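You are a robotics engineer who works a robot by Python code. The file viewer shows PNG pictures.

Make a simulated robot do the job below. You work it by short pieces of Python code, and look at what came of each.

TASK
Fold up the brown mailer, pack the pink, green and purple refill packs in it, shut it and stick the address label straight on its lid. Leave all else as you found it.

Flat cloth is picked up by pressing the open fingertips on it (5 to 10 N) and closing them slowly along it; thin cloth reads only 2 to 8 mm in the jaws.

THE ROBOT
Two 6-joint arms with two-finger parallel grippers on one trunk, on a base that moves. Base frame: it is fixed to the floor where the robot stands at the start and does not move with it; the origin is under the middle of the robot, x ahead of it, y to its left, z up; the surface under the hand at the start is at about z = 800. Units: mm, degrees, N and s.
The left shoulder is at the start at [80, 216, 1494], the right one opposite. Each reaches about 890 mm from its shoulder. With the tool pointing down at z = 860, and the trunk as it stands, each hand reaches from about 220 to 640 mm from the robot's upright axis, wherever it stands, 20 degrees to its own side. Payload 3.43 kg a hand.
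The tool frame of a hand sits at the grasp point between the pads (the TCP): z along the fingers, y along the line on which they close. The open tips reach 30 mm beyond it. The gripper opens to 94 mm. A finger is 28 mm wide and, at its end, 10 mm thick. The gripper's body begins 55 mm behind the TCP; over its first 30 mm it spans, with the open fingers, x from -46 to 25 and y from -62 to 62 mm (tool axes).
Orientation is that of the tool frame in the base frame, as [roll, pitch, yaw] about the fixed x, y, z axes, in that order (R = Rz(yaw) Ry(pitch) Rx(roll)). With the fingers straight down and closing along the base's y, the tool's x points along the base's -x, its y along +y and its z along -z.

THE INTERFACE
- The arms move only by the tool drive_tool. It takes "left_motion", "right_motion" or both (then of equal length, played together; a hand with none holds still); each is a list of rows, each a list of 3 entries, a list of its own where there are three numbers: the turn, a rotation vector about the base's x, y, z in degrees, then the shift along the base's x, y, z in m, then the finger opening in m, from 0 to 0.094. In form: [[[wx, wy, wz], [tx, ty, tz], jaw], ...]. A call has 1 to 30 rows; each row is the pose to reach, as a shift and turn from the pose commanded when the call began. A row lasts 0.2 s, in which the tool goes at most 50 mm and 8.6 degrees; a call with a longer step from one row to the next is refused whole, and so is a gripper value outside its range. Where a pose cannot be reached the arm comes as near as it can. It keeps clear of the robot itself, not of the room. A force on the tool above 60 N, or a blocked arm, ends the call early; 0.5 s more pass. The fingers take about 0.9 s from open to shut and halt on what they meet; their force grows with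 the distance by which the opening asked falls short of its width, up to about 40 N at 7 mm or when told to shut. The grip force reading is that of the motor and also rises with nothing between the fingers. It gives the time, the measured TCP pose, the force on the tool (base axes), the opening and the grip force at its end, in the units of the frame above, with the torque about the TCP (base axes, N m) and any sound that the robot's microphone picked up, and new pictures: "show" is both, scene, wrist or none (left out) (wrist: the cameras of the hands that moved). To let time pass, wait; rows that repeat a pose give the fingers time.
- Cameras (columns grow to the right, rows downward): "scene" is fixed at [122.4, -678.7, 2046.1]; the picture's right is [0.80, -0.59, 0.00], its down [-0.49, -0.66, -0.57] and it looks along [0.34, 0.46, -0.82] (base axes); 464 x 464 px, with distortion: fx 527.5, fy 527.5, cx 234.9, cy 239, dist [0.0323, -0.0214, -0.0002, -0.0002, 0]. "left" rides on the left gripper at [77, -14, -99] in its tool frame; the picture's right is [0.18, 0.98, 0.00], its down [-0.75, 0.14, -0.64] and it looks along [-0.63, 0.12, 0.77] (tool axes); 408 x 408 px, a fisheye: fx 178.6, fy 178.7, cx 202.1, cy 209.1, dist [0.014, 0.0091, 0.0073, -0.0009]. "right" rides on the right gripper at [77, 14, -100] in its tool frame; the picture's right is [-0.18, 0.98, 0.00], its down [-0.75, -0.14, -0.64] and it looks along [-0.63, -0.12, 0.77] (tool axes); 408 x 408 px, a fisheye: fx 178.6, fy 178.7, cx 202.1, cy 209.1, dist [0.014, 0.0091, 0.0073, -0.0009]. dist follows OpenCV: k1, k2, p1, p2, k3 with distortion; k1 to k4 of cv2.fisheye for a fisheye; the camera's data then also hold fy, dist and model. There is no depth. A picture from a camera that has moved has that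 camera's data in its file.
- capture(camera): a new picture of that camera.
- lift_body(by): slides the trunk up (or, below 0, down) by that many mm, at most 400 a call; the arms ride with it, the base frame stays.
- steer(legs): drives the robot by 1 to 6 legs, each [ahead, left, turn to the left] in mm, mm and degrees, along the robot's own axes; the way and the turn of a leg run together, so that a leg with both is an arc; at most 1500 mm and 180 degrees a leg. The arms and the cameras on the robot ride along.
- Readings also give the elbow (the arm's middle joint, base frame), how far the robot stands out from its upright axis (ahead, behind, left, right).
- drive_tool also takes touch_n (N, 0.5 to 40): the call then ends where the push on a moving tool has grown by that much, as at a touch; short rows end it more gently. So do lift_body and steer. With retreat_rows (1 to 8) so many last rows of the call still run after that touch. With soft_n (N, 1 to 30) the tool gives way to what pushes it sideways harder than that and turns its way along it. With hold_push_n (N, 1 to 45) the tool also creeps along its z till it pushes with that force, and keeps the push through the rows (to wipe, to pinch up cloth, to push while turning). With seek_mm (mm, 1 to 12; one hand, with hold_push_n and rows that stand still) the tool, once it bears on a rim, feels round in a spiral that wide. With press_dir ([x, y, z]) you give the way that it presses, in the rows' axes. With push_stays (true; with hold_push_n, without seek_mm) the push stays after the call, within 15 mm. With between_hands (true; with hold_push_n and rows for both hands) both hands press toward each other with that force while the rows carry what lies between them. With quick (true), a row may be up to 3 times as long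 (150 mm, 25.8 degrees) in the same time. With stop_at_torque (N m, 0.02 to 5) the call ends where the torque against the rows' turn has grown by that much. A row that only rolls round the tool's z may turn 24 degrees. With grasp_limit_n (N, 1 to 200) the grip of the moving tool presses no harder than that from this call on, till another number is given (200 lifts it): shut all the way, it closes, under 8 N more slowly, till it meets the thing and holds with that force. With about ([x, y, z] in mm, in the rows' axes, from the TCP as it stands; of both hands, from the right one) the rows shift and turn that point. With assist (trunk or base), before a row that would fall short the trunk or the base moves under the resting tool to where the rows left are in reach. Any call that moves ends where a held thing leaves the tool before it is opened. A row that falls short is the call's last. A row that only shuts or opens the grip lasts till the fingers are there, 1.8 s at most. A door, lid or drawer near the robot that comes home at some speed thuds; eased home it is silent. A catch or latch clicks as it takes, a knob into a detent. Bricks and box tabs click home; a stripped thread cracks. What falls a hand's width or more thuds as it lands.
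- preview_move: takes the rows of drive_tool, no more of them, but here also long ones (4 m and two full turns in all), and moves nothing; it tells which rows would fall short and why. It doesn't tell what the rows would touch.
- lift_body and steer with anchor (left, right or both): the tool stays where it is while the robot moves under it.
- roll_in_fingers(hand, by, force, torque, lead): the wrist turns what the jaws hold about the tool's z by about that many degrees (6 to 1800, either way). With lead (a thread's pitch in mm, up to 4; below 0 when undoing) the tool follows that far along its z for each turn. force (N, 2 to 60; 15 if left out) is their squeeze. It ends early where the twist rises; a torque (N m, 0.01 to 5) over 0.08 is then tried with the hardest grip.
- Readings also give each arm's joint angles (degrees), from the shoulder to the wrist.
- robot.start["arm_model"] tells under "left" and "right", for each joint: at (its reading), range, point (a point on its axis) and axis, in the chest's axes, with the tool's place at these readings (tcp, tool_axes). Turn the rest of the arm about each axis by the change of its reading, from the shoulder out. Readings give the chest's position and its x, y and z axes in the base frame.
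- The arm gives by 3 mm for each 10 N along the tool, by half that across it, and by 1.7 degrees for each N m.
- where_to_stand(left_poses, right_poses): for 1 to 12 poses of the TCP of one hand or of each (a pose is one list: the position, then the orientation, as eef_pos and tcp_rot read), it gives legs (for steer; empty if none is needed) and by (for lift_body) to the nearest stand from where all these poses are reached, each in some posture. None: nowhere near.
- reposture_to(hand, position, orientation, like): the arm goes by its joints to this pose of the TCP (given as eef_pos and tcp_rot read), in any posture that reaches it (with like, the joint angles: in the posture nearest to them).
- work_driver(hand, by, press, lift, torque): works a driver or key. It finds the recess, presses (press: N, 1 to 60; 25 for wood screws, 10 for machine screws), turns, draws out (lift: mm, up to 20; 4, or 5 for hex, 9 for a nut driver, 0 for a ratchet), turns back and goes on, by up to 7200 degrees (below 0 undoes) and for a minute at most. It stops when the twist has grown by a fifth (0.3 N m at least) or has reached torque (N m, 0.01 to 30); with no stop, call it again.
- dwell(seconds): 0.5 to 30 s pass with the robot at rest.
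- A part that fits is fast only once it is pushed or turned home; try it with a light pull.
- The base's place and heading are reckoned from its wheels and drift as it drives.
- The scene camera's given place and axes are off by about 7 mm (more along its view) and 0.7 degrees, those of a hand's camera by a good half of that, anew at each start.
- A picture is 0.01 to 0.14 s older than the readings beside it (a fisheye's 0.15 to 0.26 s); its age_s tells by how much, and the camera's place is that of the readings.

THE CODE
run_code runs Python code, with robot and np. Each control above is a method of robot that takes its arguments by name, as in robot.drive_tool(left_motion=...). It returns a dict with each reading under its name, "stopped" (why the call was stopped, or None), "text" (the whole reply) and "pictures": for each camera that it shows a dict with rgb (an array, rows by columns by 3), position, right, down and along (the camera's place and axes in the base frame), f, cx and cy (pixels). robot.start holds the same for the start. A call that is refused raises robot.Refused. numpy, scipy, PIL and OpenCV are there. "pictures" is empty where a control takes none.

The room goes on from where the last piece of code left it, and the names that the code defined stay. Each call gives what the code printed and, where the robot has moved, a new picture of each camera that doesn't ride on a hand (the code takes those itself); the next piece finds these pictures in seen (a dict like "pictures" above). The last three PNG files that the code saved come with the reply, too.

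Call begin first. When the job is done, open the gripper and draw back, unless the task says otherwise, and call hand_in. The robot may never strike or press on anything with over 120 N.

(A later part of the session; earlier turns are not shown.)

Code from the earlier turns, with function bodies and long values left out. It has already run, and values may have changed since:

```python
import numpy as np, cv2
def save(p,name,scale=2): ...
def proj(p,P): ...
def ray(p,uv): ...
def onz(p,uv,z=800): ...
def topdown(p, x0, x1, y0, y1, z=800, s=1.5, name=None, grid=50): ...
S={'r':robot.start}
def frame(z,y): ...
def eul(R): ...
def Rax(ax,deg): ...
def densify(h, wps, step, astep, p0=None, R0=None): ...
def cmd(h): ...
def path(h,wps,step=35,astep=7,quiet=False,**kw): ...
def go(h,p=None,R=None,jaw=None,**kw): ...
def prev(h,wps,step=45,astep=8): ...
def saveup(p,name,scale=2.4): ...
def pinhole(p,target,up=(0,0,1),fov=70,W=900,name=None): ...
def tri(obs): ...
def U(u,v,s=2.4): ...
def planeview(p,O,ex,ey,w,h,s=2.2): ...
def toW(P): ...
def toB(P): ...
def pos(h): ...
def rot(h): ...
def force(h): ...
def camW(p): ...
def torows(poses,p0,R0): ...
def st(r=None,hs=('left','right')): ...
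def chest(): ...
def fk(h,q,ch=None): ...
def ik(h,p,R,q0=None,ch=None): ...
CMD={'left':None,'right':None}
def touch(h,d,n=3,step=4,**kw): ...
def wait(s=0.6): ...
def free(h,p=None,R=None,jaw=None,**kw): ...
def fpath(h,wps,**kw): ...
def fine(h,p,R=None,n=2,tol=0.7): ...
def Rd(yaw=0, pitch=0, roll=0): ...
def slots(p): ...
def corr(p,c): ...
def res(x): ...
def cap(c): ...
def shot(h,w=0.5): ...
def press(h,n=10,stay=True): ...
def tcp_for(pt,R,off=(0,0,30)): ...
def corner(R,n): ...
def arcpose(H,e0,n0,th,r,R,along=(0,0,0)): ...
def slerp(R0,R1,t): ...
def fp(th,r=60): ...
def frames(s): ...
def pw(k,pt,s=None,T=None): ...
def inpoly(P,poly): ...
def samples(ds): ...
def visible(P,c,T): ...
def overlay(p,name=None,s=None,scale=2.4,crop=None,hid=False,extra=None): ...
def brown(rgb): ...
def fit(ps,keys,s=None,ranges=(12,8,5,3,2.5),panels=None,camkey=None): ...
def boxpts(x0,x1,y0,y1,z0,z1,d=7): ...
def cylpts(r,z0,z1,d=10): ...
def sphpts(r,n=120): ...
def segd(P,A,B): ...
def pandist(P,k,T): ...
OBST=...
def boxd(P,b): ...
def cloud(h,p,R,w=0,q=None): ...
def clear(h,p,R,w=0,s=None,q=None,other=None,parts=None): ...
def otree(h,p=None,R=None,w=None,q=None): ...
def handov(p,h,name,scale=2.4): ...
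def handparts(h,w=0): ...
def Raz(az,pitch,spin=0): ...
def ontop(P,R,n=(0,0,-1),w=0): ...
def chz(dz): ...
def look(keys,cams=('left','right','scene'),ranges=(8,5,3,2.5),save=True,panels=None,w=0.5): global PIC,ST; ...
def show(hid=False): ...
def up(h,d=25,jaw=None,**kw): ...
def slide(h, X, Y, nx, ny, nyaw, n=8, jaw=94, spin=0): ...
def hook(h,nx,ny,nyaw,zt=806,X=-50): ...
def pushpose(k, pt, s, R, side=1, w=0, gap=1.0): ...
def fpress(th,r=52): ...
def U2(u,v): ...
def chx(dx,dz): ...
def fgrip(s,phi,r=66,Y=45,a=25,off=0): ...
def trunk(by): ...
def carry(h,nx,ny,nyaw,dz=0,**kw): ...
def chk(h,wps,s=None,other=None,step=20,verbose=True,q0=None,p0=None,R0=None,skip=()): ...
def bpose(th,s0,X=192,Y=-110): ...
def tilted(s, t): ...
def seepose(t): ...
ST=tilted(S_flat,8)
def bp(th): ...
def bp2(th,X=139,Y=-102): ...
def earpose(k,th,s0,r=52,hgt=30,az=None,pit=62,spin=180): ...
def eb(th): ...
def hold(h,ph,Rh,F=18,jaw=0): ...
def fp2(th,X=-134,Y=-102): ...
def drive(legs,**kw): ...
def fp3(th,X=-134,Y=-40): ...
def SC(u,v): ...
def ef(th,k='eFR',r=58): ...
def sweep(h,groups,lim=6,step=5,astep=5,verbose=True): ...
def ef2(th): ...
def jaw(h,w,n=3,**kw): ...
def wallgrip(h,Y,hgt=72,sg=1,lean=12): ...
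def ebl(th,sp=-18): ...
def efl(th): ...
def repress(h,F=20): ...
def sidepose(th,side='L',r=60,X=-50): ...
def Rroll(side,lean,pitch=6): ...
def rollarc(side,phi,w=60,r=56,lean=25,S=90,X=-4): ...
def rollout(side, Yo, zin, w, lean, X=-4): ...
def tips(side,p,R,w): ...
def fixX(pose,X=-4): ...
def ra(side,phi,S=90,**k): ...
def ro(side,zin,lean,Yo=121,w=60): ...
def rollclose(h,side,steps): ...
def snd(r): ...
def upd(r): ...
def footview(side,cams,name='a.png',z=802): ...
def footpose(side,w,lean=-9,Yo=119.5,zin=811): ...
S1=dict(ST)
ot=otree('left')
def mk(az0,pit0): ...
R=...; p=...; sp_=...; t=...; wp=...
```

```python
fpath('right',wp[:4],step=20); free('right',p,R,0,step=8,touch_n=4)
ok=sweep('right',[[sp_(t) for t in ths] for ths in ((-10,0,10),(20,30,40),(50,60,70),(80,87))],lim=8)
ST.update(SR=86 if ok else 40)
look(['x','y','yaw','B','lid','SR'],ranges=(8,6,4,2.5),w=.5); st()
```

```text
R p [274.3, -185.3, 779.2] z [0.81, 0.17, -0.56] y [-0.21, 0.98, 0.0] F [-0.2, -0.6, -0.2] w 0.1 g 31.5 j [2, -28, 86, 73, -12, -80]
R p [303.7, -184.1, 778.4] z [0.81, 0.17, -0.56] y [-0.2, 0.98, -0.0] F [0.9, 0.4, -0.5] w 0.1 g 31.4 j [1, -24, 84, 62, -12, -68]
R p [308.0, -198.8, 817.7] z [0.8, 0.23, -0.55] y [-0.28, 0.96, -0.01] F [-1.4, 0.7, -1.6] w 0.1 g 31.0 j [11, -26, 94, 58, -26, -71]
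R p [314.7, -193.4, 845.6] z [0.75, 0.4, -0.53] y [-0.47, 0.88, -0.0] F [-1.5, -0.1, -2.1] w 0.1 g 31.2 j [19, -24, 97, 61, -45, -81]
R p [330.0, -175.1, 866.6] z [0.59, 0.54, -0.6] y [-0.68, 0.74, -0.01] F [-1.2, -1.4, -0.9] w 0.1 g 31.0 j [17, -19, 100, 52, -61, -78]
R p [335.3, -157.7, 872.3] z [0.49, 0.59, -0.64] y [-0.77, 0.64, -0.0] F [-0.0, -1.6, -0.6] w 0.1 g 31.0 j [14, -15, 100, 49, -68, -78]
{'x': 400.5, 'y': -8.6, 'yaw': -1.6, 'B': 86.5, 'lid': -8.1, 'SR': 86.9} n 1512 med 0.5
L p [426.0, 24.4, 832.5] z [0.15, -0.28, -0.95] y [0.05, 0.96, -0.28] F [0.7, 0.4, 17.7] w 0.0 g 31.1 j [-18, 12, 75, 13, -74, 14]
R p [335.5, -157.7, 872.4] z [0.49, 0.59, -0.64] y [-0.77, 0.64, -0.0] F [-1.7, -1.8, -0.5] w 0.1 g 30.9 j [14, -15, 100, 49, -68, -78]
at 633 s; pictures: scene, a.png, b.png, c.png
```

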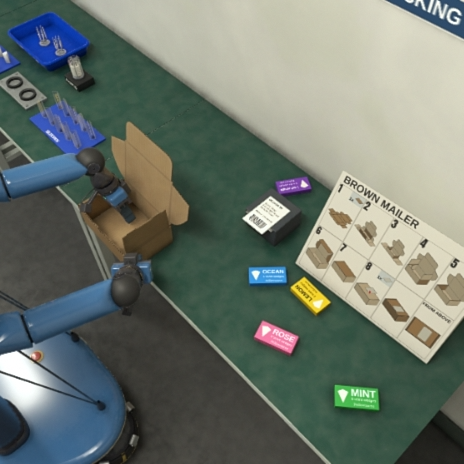

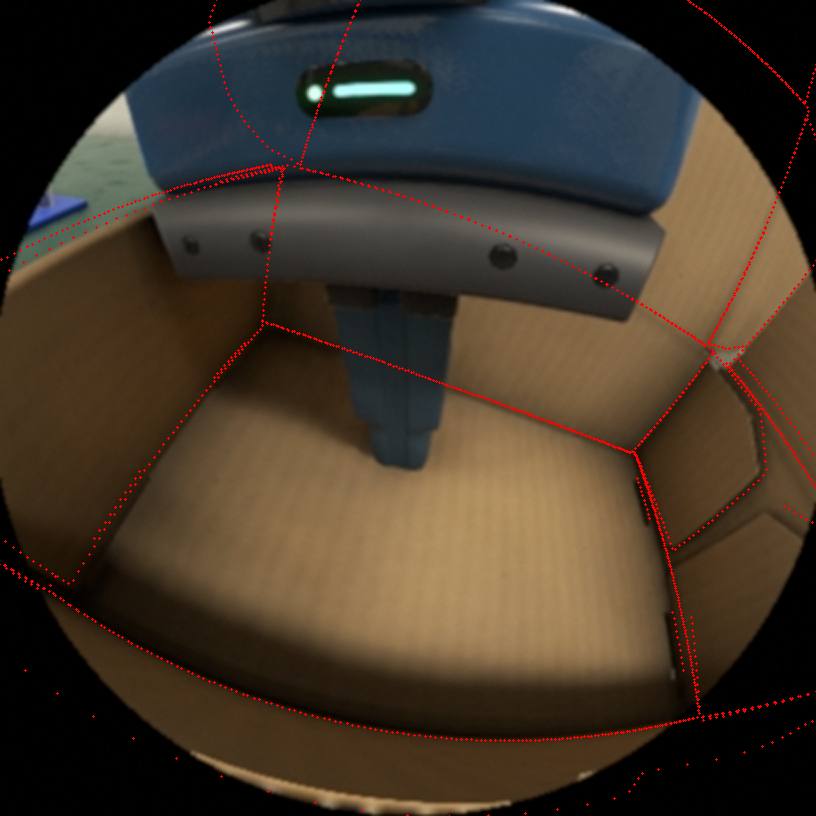

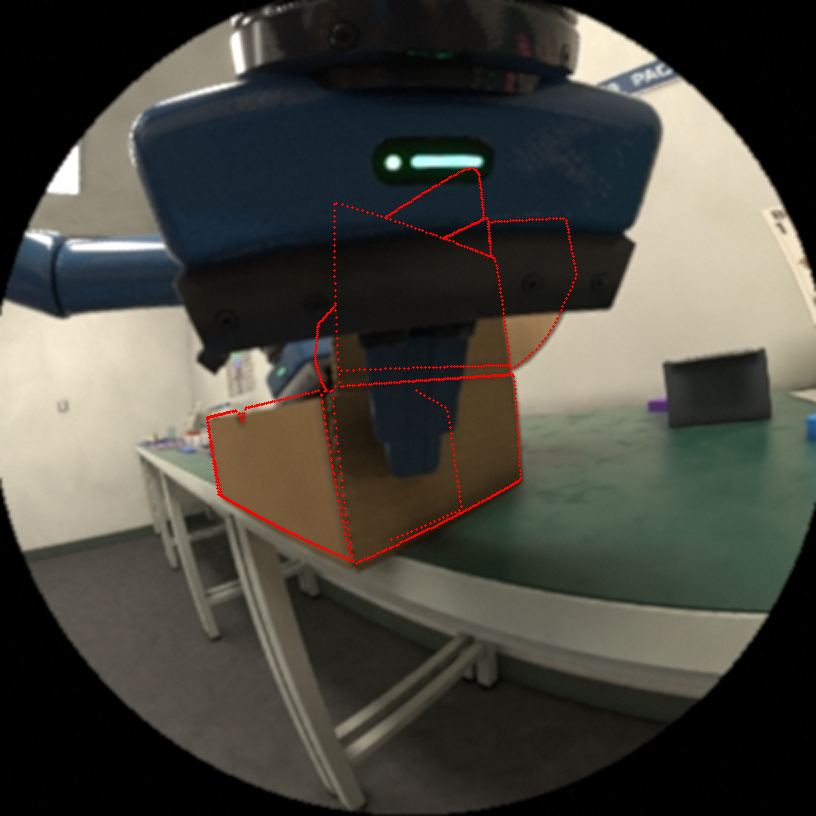

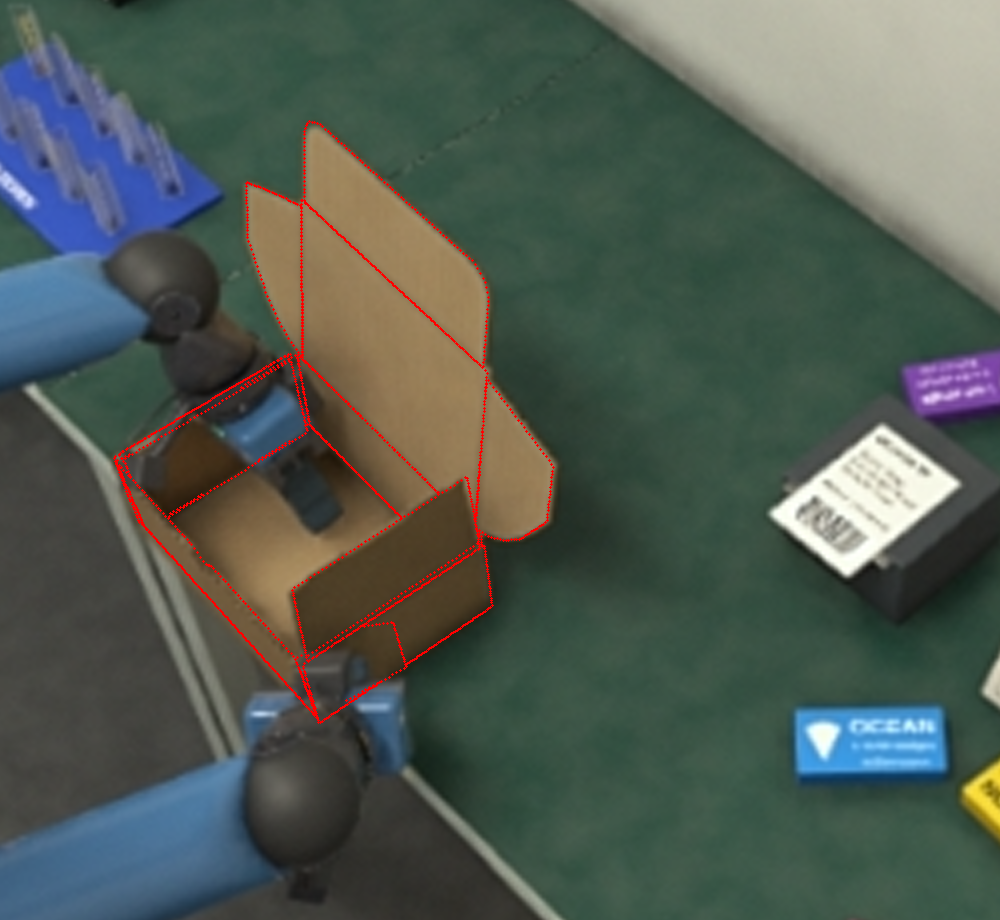

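```python
S1=dict(ST)
path('right',[sp_(t) for t in (75,62,48)],step=8,quiet=True)
ST.update(SR=57); look(['x','y','yaw','SR'],save=False); S1=dict(ST)
p,R,w=ra('R',0,44)
wp=[(pos('right')+[5,-35,5],Raz(35,45,0),0),(p+[-35,-22,5],slerp(R,Raz(35,45,0),.3),30),(p,R,60)]
ot=otree('left'); chk('right',wp,other=ot); t=prev('right',wp+[ra('R',0),ra('R',60),ro('R',850,8)]); print(t)
print(clear('right',*ro('R',838,0),s=dict(ST,SR=90,rR=65,IR=65),other=ot,parts=('body','cam')),clear('right',*footpose('R',46),s=dict(ST,SR=90,rR=80,IR=80),other=ot,parts=('body','cam')))
if t.startswith('every'):
    fpath('right',wp,step=15,quiet=True)
    ok=sweep('right',[[ra('R',0,S) for S in (55,65,75,85)],[ra('R',0),ra('R',10),ra('R',20)],[ra('R',f) for f in (30,40,50)],[ra('R',60)]],lim=8)
    if ok: ok=sweep('right',[[ro('R',903,25,122),ro('R',892,25)],[ro('R',882,25),ro('R',872,22)],[ro('R',860,15)],[ro('R',850,8)]],lim=8,step=4,astep=2.5)
    ST.update(SR=90,rR=60,IR=60)
    look(['x','y','yaw'],ranges=(6,4,2.5),w=.5); st()
```

```text
{'x': 401.4, 'y': -9.4, 'yaw': -1.5, 'SR': 57.9} n 1649 med 0.47
right ikerr 0.0 {'body': ('IR', 24), 'cam': ('IR', 87), 'fing': ('rR', 22), 'arm': ('IR', 124)} qmin [21, -20, 93, 26, -102, -74] qmax [27, 7, 105, 49, -57, -13]
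every row is in reach
{'body': ('hand', 29), 'cam': ('IR', 64)} {'body': ('rR', 17), 'cam': ('F', 38)}
R p [390.2, -187.5, 952.9] z [0.11, 0.43, -0.9] y [0.02, 0.9, 0.43] F [0.5, -0.1, 0.1] w 60.0 g 0.1 j [9, 5, 103, 27, -104, 1]
R p [392.0, -156.0, 951.6] z [0.11, 0.43, -0.9] y [0.02, 0.9, 0.43] F [-1.0, -0.8, 0.1] w 59.9 g 0.0 j [4, 5, 104, 26, -102, 6]
R p [392.8, -128.6, 934.6] z [0.11, 0.42, -0.9] y [0.02, 0.9, 0.43] F [2.2, -3.0, 1.4] w 59.9 g 0.2 j [0, 4, 102, 25, -98, 8]
R p [392.9, -120.5, 928.9] z [0.11, 0.42, -0.9] y [0.02, 0.9, 0.43] F [0.2, -3.0, 0.4] w 59.9 g 0.0 j [-1, 4, 100, 25, -96, 8]
R p [393.0, -115.1, 907.1] z [0.11, 0.43, -0.9] y [0.02, 0.9, 0.43] F [0.0, 0.1, 3.1] w 60.3 g 1.0 j [-2, 4, 97, 25, -92, 8]
R p [391.6, -111.9, 888.2] z [0.11, 0.38, -0.92] y [0.02, 0.92, 0.38] F [0.6, 0.5, 2.7] w 59.7 g 0.1 j [-4, 4, 94, 22, -90, 8]
R p [392.1, -108.0, 881.6] z [0.11, 0.26, -0.96] y [0.02, 0.96, 0.26] F [0.1, -0.2, 2.4] w 59.7 g 0.4 j [-8, 4, 94, 14, -90, 11]
R p [391.3, -103.0, 874.8] z [0.11, 0.14, -0.98] y [0.02, 0.99, 0.15] F [-0.3, -0.2, 1.7] w 59.7 g 0.2 j [-12, 5, 93, 7, -90, 14]
{'x': 399.1, 'y': -11.7, 'yaw': -1.0} n 1320 med 0.61
L p [426.1, 24.5, 832.5] z [0.15, -0.28, -0.95] y [0.05, 0.96, -0.28] F [-0.0, 0.4, 17.8] w 0.0 g 31.2 j [-18, 12, 75, 13, -74, 14]
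R p [391.3, -103.0, 874.6] z [0.11, 0.14, -0.98] y [0.02, 0.99, 0.15] F [0.4, 0.9, 1.0] w 59.7 g 0.2 j [-12, 5, 93, 7, -90, 14]
at 658 s; pictures: scene, a.png, b.png, c.png
```

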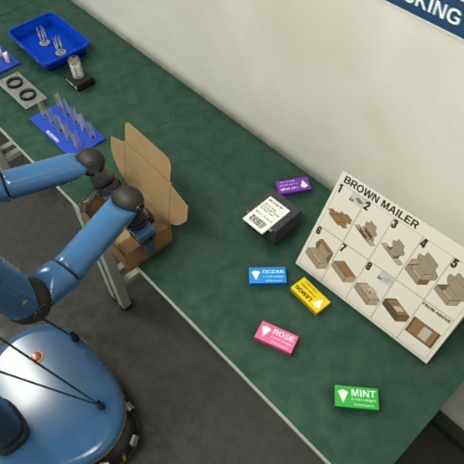

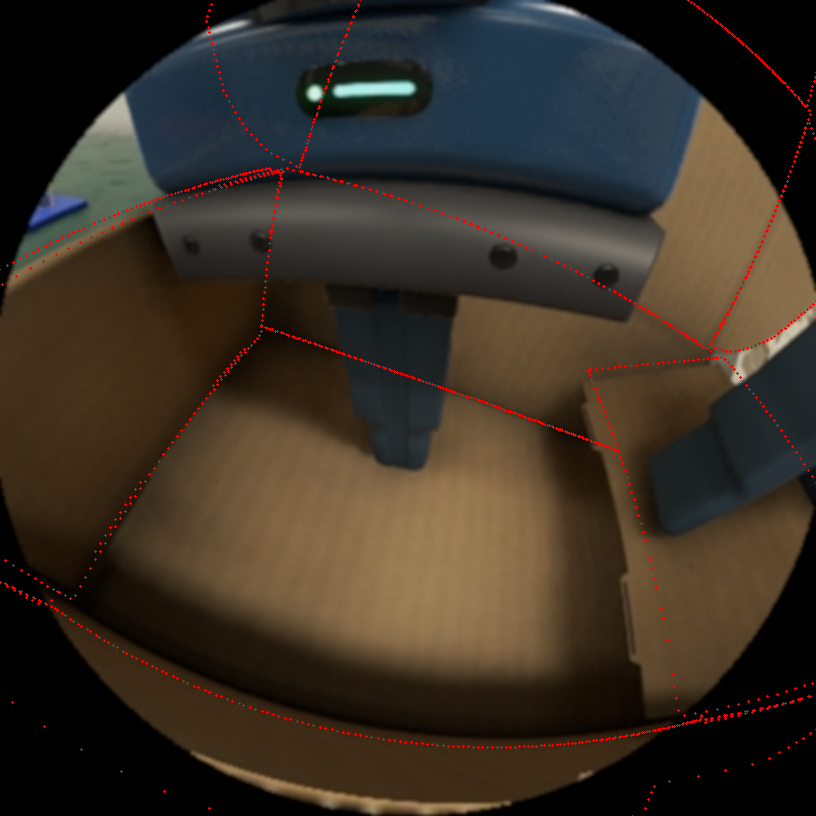

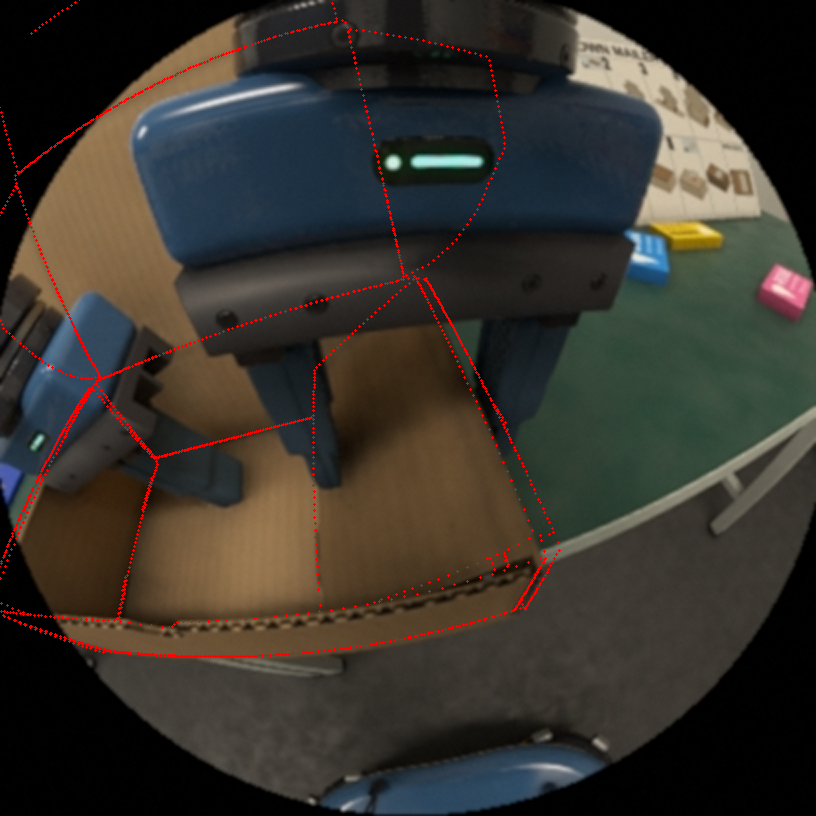

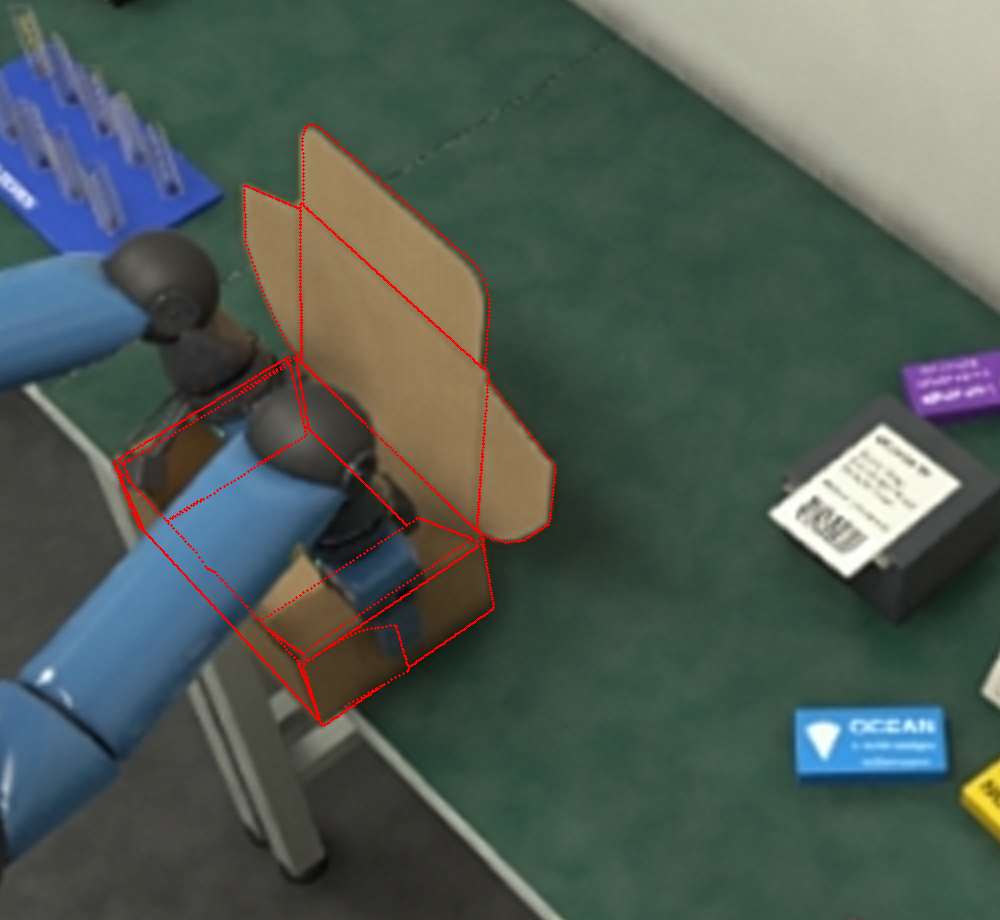

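```python
ST.update(x=S1['x'],y=S1['y'],yaw=S1['yaw'])
ok=rollclose('right','R',[(843,3,121,54),(838,0,121,46),(833,0,121,38)])
if ok:
    p,R,w=footpose('R',46,zin=824); path('right',[(p,R,46)],step=3,astep=2,touch_n=8)
    p,R,w=footpose('R',46); path('right',[(p,R,46)],step=3,astep=2,touch_n=8)
    for w in (40,34,29,25,22,18):
        p,R,_=footpose('R',w+(2 if w<23 else 0)); r=path('right',[(p,R,w)]*4,step=4,quiet=True); st(hs=('right',)); print(tips('R',pos('right'),rot('right'),S['r']['right_width']),force('left')[2])
        if force('left')[2]<10: repress('left',20)
ST.update(rR=90,IR=89,eBR=90,eFR=90)
look(None,w=.7)
footview('R',[PIC['left'],PIC['right']],'c.png')
```

```text
R p [392.1, -103.9, 870.9] z [0.1, 0.06, -0.99] y [0.02, 1.0, 0.06] F [-0.9, 0.4, 1.3] w 54.2 g 0.5 j [-15, 6, 91, 2, -91, 16]
R p [391.6, -105.8, 868.0] z [0.1, 0.0, -0.99] y [0.02, 1.0, 0.0] F [0.5, -0.9, 1.2] w 44.0 g 2.0 j [-16, 6, 90, -1, -91, 17]
R p [392.5, -109.5, 867.8] z [0.1, 0.01, -0.99] y [0.03, 1.0, 0.01] F [-0.8, -6.4, 2.4] w 36.4 g 4.9 j [-16, 6, 90, -1, -91, 17]
  stopped: stopped in row 2 (right hand): the force on the tool changed by as much as was asked; the commanded pose now lies on the row's line, as far along as the tool got | stopped in row 2 (right hand): the force on the tool changed by as much as was asked; the commanded pose now lies on the row's line, as far along as the tool got
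at 662 s; pictures: scene, a.png, b.png, c.png
```

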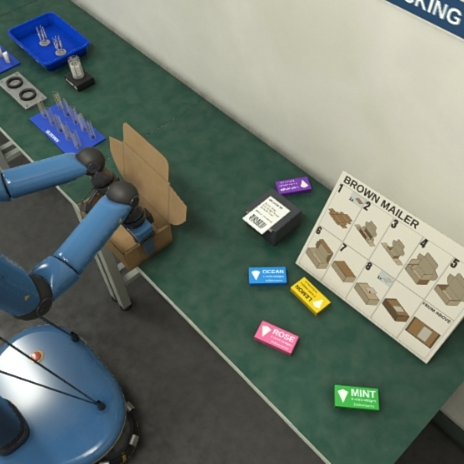

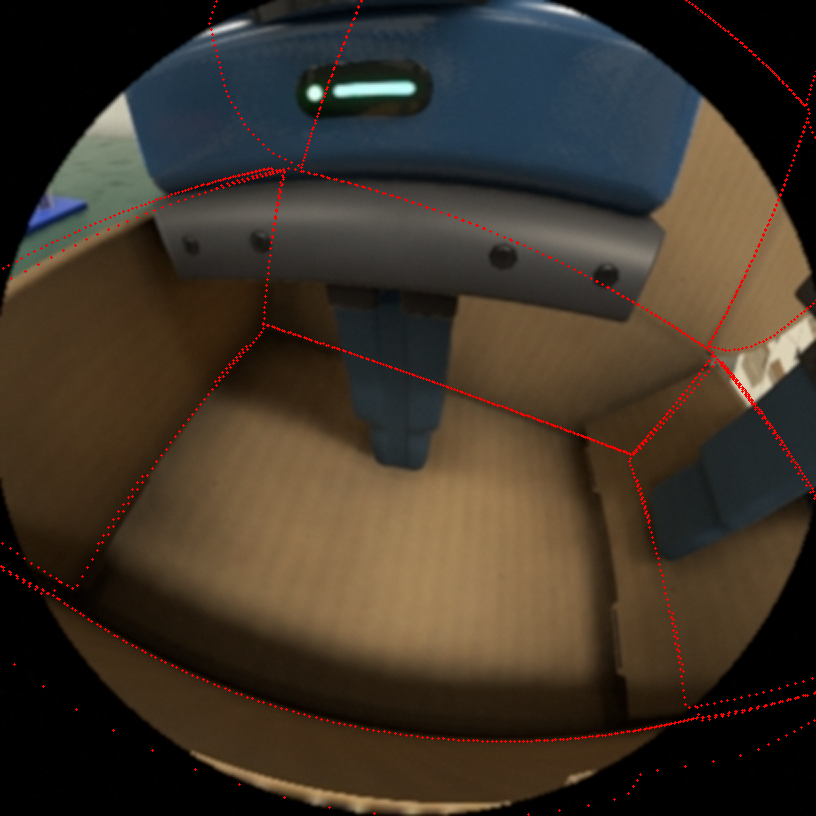

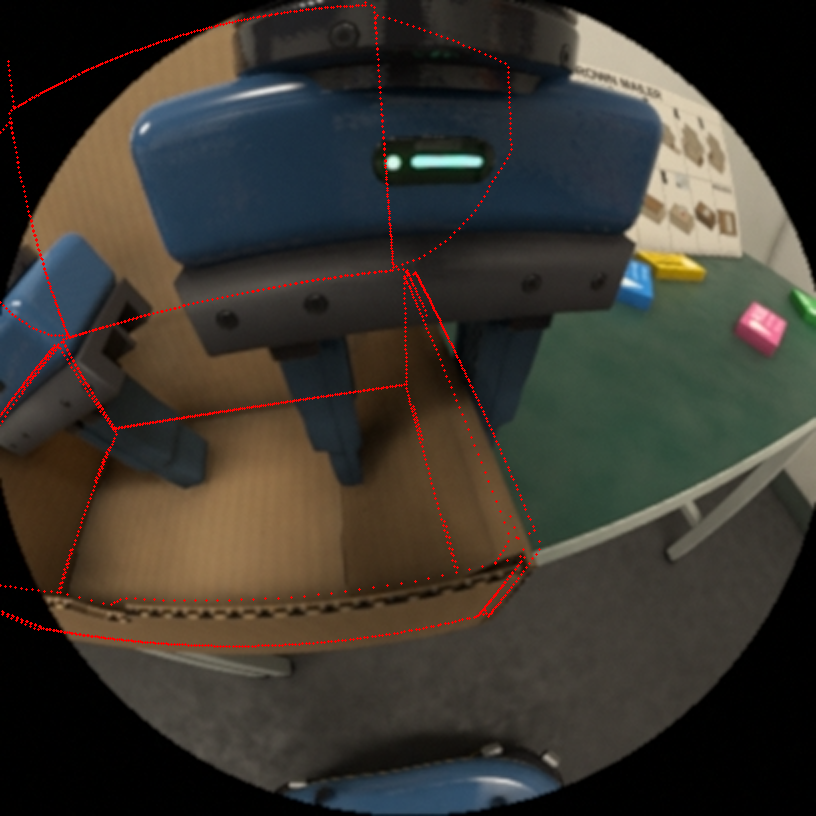

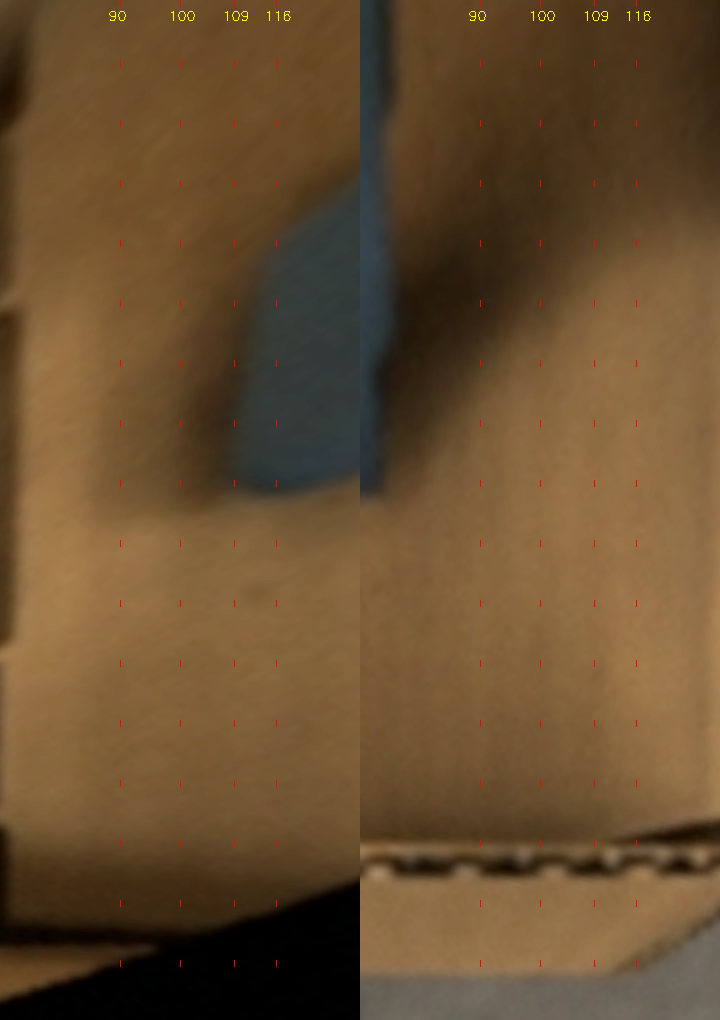

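```python
repress('left',20); CMD['right']=None
p,R,w=ro('R',834,0,122,38); path('right',[(p,R,38)]*2,step=3,quiet=True); st(hs=('right',))
p,R,w=footpose('R',46,zin=824,Yo=120.5); path('right',[(p,R,46)],step=3,astep=2,touch_n=8)
p,R,w=footpose('R',46,Yo=120.5); path('right',[(p,R,46)],step=3,astep=2,touch_n=8)
wl=46
for w in (40,34,29,25,21,17):
    p,R,_=footpose('R',w+(3 if w<23 else 0),Yo=120); r=path('right',[(p,R,wl)]+[(p,R,w)]*3,step=4,quiet=True); wl=w
    st(hs=('right',)); print(tips('R',pos('right'),rot('right'),S['r']['right_width']),round(force('left')[2]))
    if force('left')[2]<10: repress('left',20)
look(None,w=.7)
footview('R',[PIC['left'],PIC['right']],'c.png')
```

```text
L p [426.9, 24.9, 833.2] z [0.15, -0.28, -0.95] y [0.05, 0.96, -0.28] F [-3.5, 2.7, 20.1] w 0.0 g 30.9 j [-18, 12, 75, 13, -74, 14]
R p [392.3, -109.9, 863.8] z [0.1, -0.0, -1.0] y [0.02, 1.0, 0.0] F [0.3, 1.6, 0.4] w 37.2 g 0.5 j [-16, 6, 89, -2, -90, 17]
R p [395.0, -109.9, 856.9] z [0.06, -0.15, -0.99] y [0.02, 0.99, -0.15] F [0.6, 0.3, 1.5] w 46.2 g 0.2 j [-19, 10, 84, -10, -93, 20]
R p [392.4, -111.6, 844.2] z [0.06, -0.15, -0.99] y [0.02, 0.99, -0.15] F [0.2, 1.4, 0.5] w 46.4 g 1.1 j [-19, 10, 82, -9, -91, 20]
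R p [393.9, -111.9, 844.3] z [0.06, -0.15, -0.99] y [0.02, 0.99, -0.14] F [-1.2, 4.7, 2.3] w 41.1 g 6.7 j [-19, 9, 82, -9, -91, 20]
[[-87.0, 809.0], [-127.0, 815.0]] 19
R p [394.8, -114.6, 845.7] z [0.06, -0.12, -0.99] y [0.03, 0.99, -0.12] F [0.9, -0.6, -1.1] w 37.1 g 0.3 j [-18, 9, 83, -8, -91, 19]
  stopped: stopped in row 3 (right hand): the held thing left the tool; the commanded pose is now the measured one | stopped in row 3 (right hand): the held thing left the tool; the commanded pose is now the measured one
[[-91.0, 811.0], [-127.0, 816.0]] 6
Traceback (most recent call last):
  File "code81", line 10, in <module>
    if force('left')[2]<10: repress('left',20)
                            ~~~~~~~^^^^^^^^^^^
  File "code62", line 8, in repress
    go(h,CMD[h][0]+[0,0,-min(4.5,(F-f)*0.24)],step=2,quiet=True); wait(.5)
         ~~~~~~^^^
TypeError: 'NoneType' object is not subscriptable
at 677 s; hardest force stop 79 N; pictures: scene
```

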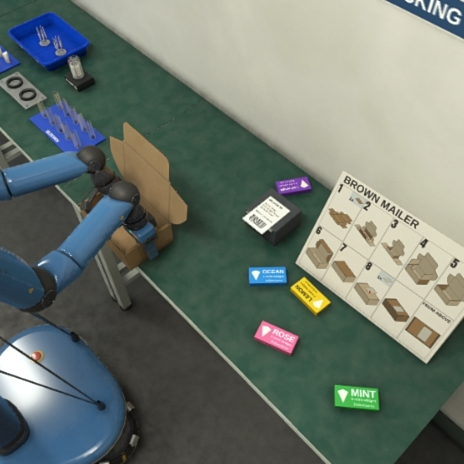

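```python
print(S['r']['text']); 
look(None,w=.5); st(); print(tips('R',pos('right'),rot('right'),S['r']['right_width']))
saveup(PIC['left'],'a.png'); saveup(PIC['right'],'b.png')
```

```text
clock: 676.7
left_eef_pos: [412.1, 279.5, 836.7]
left_tcp_rot: [-163.3, 8.6, -173.1]
left_contact_force: [-0.9, 0.3, 2.7]
left_mean force: [-1.52, 0.47, 3.64]
left_wrist_torque: [0.0, 0.06, -0.02]
left_width: 0.0
left_gripper_force: 0.1
left_joint angles: [-17.7, 12.4, 0.0, 75.0, 13.8, -74.6, 13.8]
left_elbow: [66.1, 390.0, 1079.8]
right_eef_pos: [396.1, 135.0, 845.4]
right_tcp_rot: [-173.7, 3.4, -174.0]
right_contact_force: [1.0, 1.2, -0.1]
right_mean force: [-0.43, -0.27, 0.15]
right_wrist_torque: [0.3, 0.06, -0.02]
right_width: 32.0
right_gripper_force: 4.8
right_joint angles: [-17.5, 9.0, 0.0, 82.9, -7.1, -90.6, 18.9]
right_elbow: [92.2, 20.8, 1075.9]
trunk travel left (down, up): [-759.0, 81.0]
robot x, y, heading: [-97.8, 190.6, 7.1]
stands out: [556.0, 382.0, 341.0, 341.0]
chest position: [-99.7, 186.7, 1427.3]
chest axes: [[0.9919, 0.1272, 0.0002], [-0.1272, 0.9919, -0.0001], [-0.0002, 0.0001, 1.0]]
stops so far: 1, the hardest at 79 N
L p [429.9, 26.0, 836.3] z [0.14, -0.29, -0.95] y [0.05, 0.96, -0.28] F [-1.5, 1.1, 3.8] w 0.0 g 0.1 j [-18, 12, 75, 14, -74, 14]
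R p [395.6, -115.7, 845.3] z [0.06, -0.12, -0.99] y [0.03, 0.99, -0.11] F [0.9, -0.4, 0.1] w 33.8 g 1.9 j [-18, 9, 83, -7, -91, 19]
  stopped: None | stops so far: 1, the hardest at 79 N
[[-93.0, 811.0], [-127.0, 815.0]]
at 677 s; pictures: scene, c.png, a.png, b.png
```

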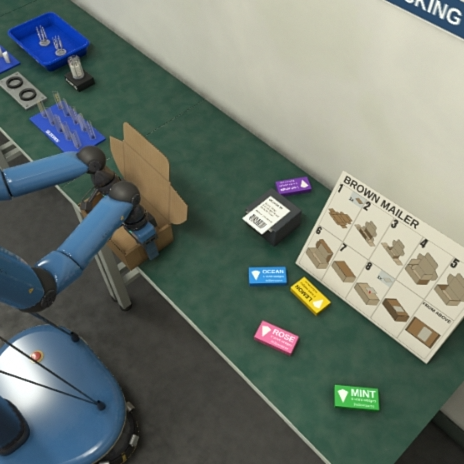

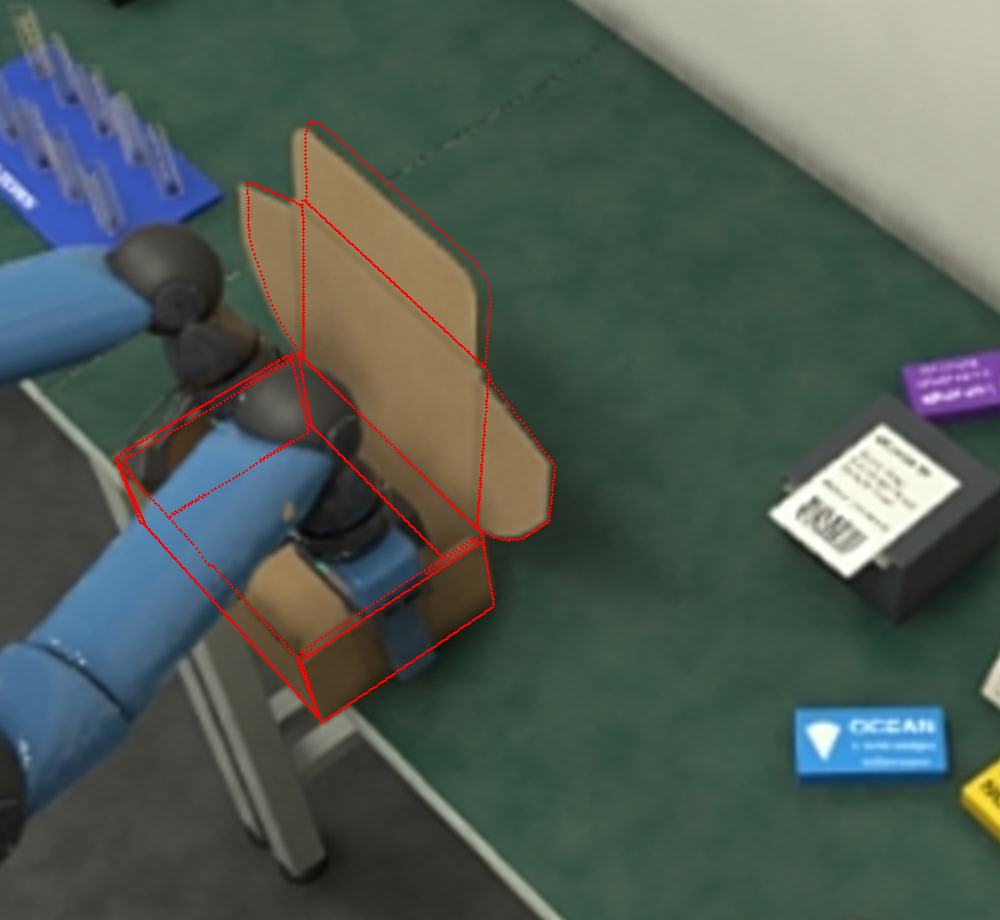

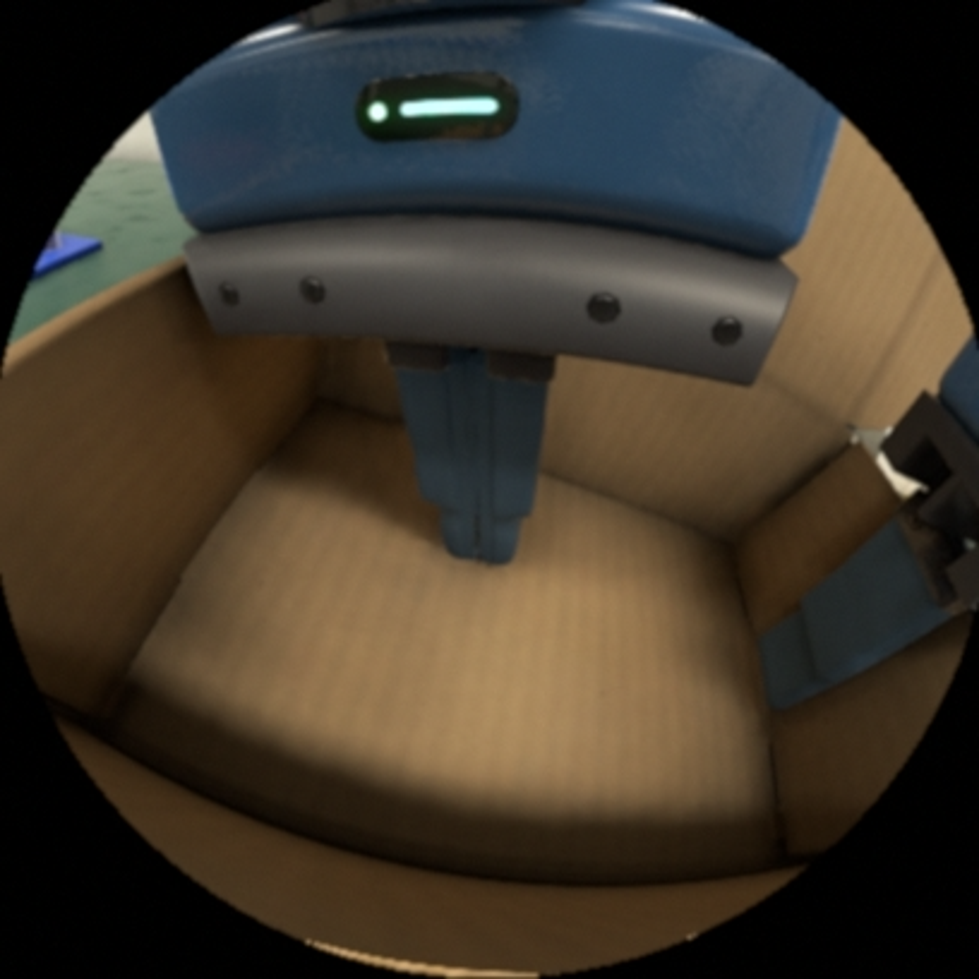

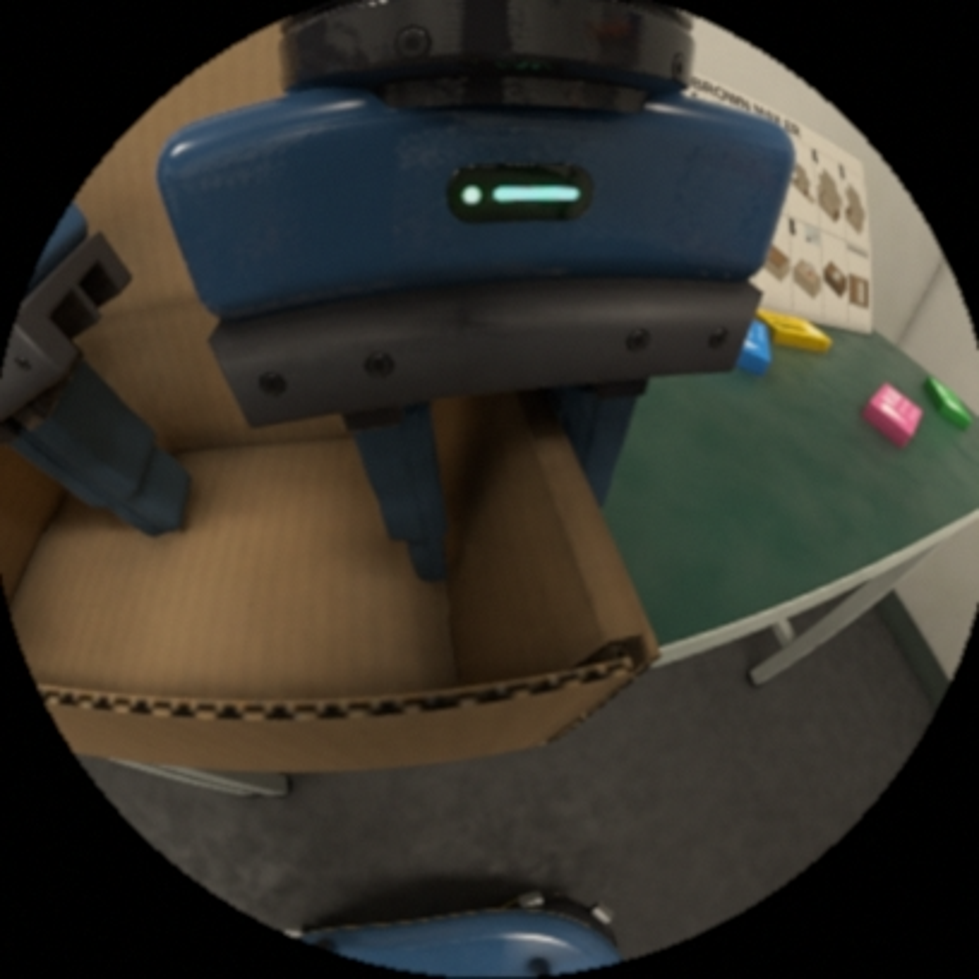

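```python
def st(r=None,hs=('left','right')):
    r=r or S['r']
    for h in hs:
        R=rot(h)
        print(h[0].upper(),'p',np.round(pos(h),1).tolist(),'z',np.round(R[:,2],2).tolist(),'y',np.round(R[:,1],2).tolist(),'F',np.round(force(h),1).tolist(),'w',r[h+'_width'],'g',r[h+'_gripper_force'],'j',np.round(np.delete(r[h+'_joint angles'],2)).astype(int).tolist())
    extra=[l for l in r['text'].split('\n') if not any(l.startswith(k) for k in ('left_','right_','clock','trunk travel','robot x','stands out','chest','stops so far: 1, the hardest at 79')) and 'joints allow' not in l]
    if extra: print('  NOTE:',' / '.join(extra))
up('left',15)
CMD['right']=None
for w in (29,25):
    p,R,_=footpose('R',w,Yo=120,zin=812); r=path('right',[(p,R,w)]*4,step=4,quiet=True)
    st(hs=('right',)); print(tips('R',pos('right'),rot('right'),S['r']['right_width']),S['r']['right_wrist_torque'])
look(['x','y','yaw'],ranges=(5,3,2.5),w=.7,panels=['base','F','B','SL','IL'])
footview('R',[PIC['left'],PIC['right']],'c.png')
```

```text
L p [428.8, 26.3, 848.7] z [0.14, -0.29, -0.95] y [0.05, 0.96, -0.28] F [-0.0, 0.7, -0.1] w 0.0 g 0.0 j [-18, 12, 78, 14, -77, 14]
R p [393.0, -120.5, 846.5] z [0.06, -0.12, -0.99] y [0.03, 0.99, -0.12] F [-0.0, -0.1, 1.2] w 29.7 g 3.0 j [-17, 8, 84, -8, -91, 19]
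  NOTE: stopped in row 5 (right hand): the held thing left the tool; the commanded pose is now the measured one
[[-100.0, 813.0], [-130.0, 816.0]] [0.27, 0.1, -0.05]
SOUND ['heard: click, click']
R p [394.6, -121.7, 844.1] z [0.07, -0.13, -0.99] y [0.03, 0.99, -0.13] F [0.8, -0.7, -0.1] w 24.6 g 0.1 j [-17, 8, 84, -8, -90, 19]
  NOTE: heard: click, click / stopped in row 4 (right hand): the held thing left the tool; the commanded pose is now the measured one
[[-104.0, 810.0], [-129.0, 814.0]] [-0.01, -0.03, -0.02]
{'x': 402.4, 'y': -10.8, 'yaw': -2.3} n 672 med 0.73
at 682 s; pictures: scene, a.png, b.png, c.png
```

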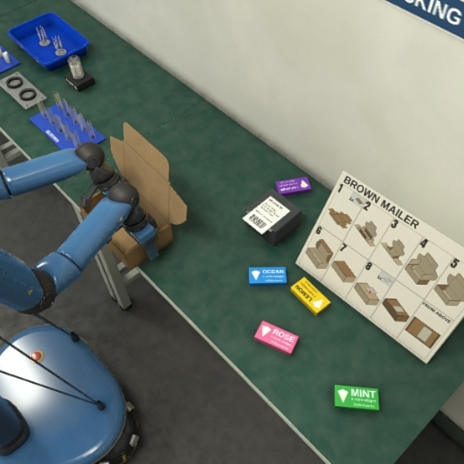

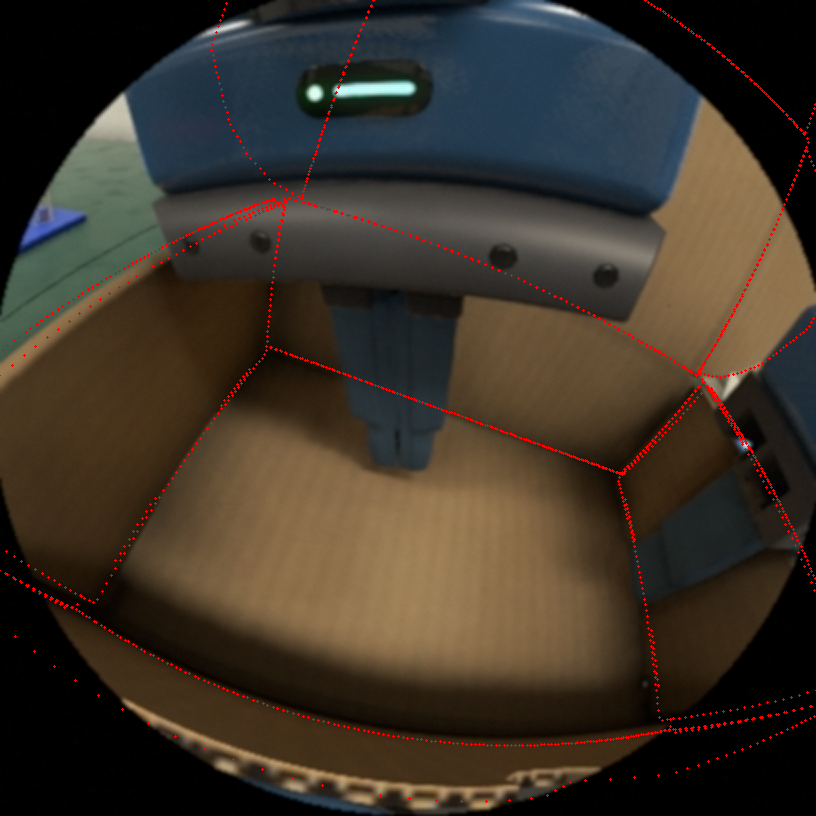

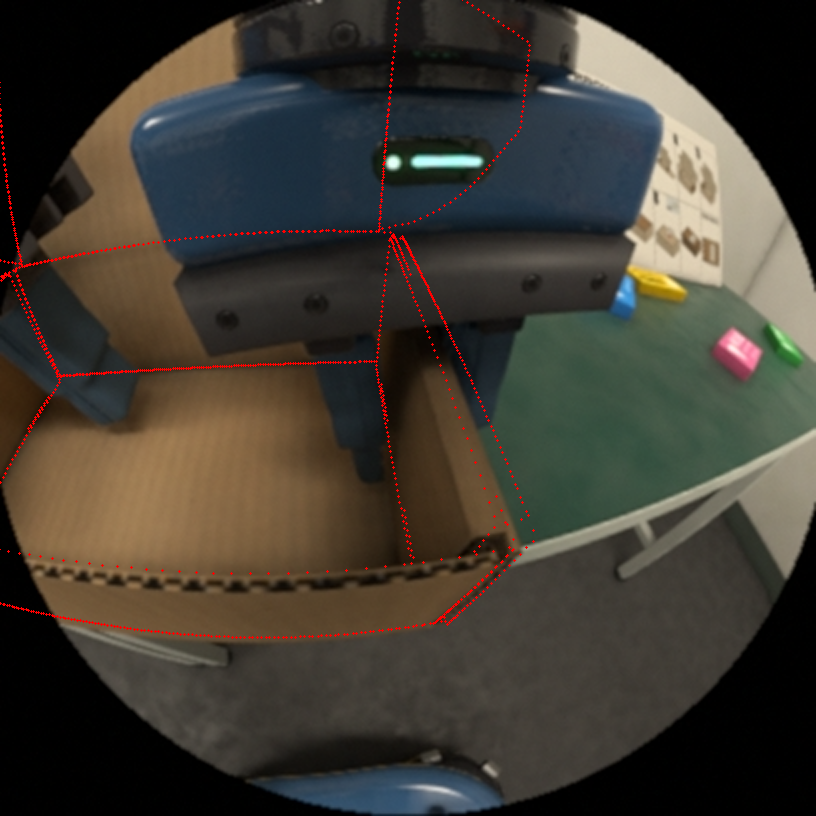

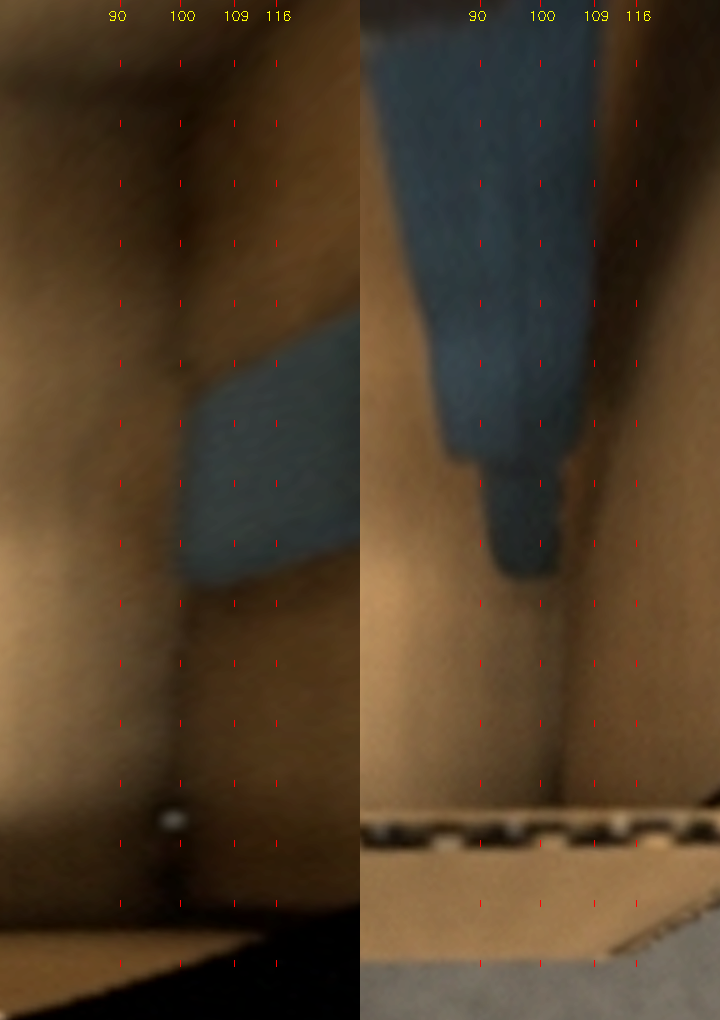

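```python
st()
print(ST, S1)
```

```text
L p [430.7, 25.6, 848.5] z [0.15, -0.29, -0.95] y [0.05, 0.96, -0.28] F [-0.7, 0.2, -0.3] w 0.0 g 0.1 j [-18, 12, 78, 14, -77, 14]
R p [394.6, -121.6, 844.4] z [0.07, -0.14, -0.99] y [0.03, 0.99, -0.14] F [-0.3, 0.4, 0.4] w 24.6 g 0.1 j [-18, 8, 84, -9, -90, 19]
{'F': 88.37174238218545, 'B': 86.47209304126788, 'lid': -8.073634651567358, 'T': 0, 'eFL': 90, 'eBL': 90, 'SL': 90, 'rL': 90, 'IL': 89, 'WL': 0.0, 'eFR': 90, 'eBR': 90, 'SR': 90, 'rR': 90, 'IR': 89, 'WR': -2.2555675962358093, 'x': 402.3553969465916, 'y': -10.833645432264065, 'yaw': -2.2795632928982648, 'z': 803.319369281725, 'pitch': 0.8036340463569613, 'roll': 0.0} {'F': 88.37174238218545, 'B': 86.47209304126788, 'lid': -8.073634651567358, 'T': 0, 'eFL': 90, 'eBL': 90, 'SL': 90, 'rL': 90, 'IL': 89, 'WL': 0.0, 'eFR': 82.75521142321912, 'eBR': 90.36288565121941, 'SR': 57.894219838773026, 'rR': 0.0, 'IR': 0.0, 'WR': -2.2555675962358093, 'x': 401.43877290163607, 'y': -9.442426098757728, 'yaw': -1.4807644088790628, 'z': 803.319369281725, 'pitch': 0.8036340463569613, 'roll': 0.0}
at 682 s; pictures: none, as the robot has not moved
```

```python
free('right',pos('right'),rot('right'),40)
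R=rot('right'); p=pos('right')
go('right',p-R[:,2]*75,None,None,step=12,touch_n=6)
look(('x','y','yaw','lid'))
print({k:round(float(v),1) for k,v in ST.items()})
```

```text
R p [394.5, -121.2, 846.6] z [0.07, -0.14, -0.99] y [0.03, 0.99, -0.14] F [0.2, 0.5, -0.5] w 40.3 g 0.1 j [-18, 8, 84, -9, -90, 19]
R p [386.8, -111.0, 922.3] z [0.07, -0.14, -0.99] y [0.03, 0.99, -0.14] F [0.1, -0.2, -0.4] w 40.3 g 0.1 j [-19, 8, 97, -9, -104, 18]
{'x': 402.5, 'y': -9.0, 'yaw': -1.7, 'lid': -5.0} n 1527 med 0.55
{'F': 88.4, 'B': 86.5, 'lid': -5.0, 'T': 0.0, 'eFL': 90.0, 'eBL': 90.0, 'SL': 90.0, 'rL': 90.0, 'IL': 89.0, 'WL': 0.0, 'eFR': 90.0, 'eBR': 90.0, 'SR': 90.0, 'rR': 90.0, 'IR': 89.0, 'WR': -2.3, 'x': 402.5, 'y': -9.0, 'yaw': -1.7, 'z': 803.3, 'pitch': 0.8, 'roll': 0.0}
at 687 s; pictures: scene, a.png, b.png, c.png
```

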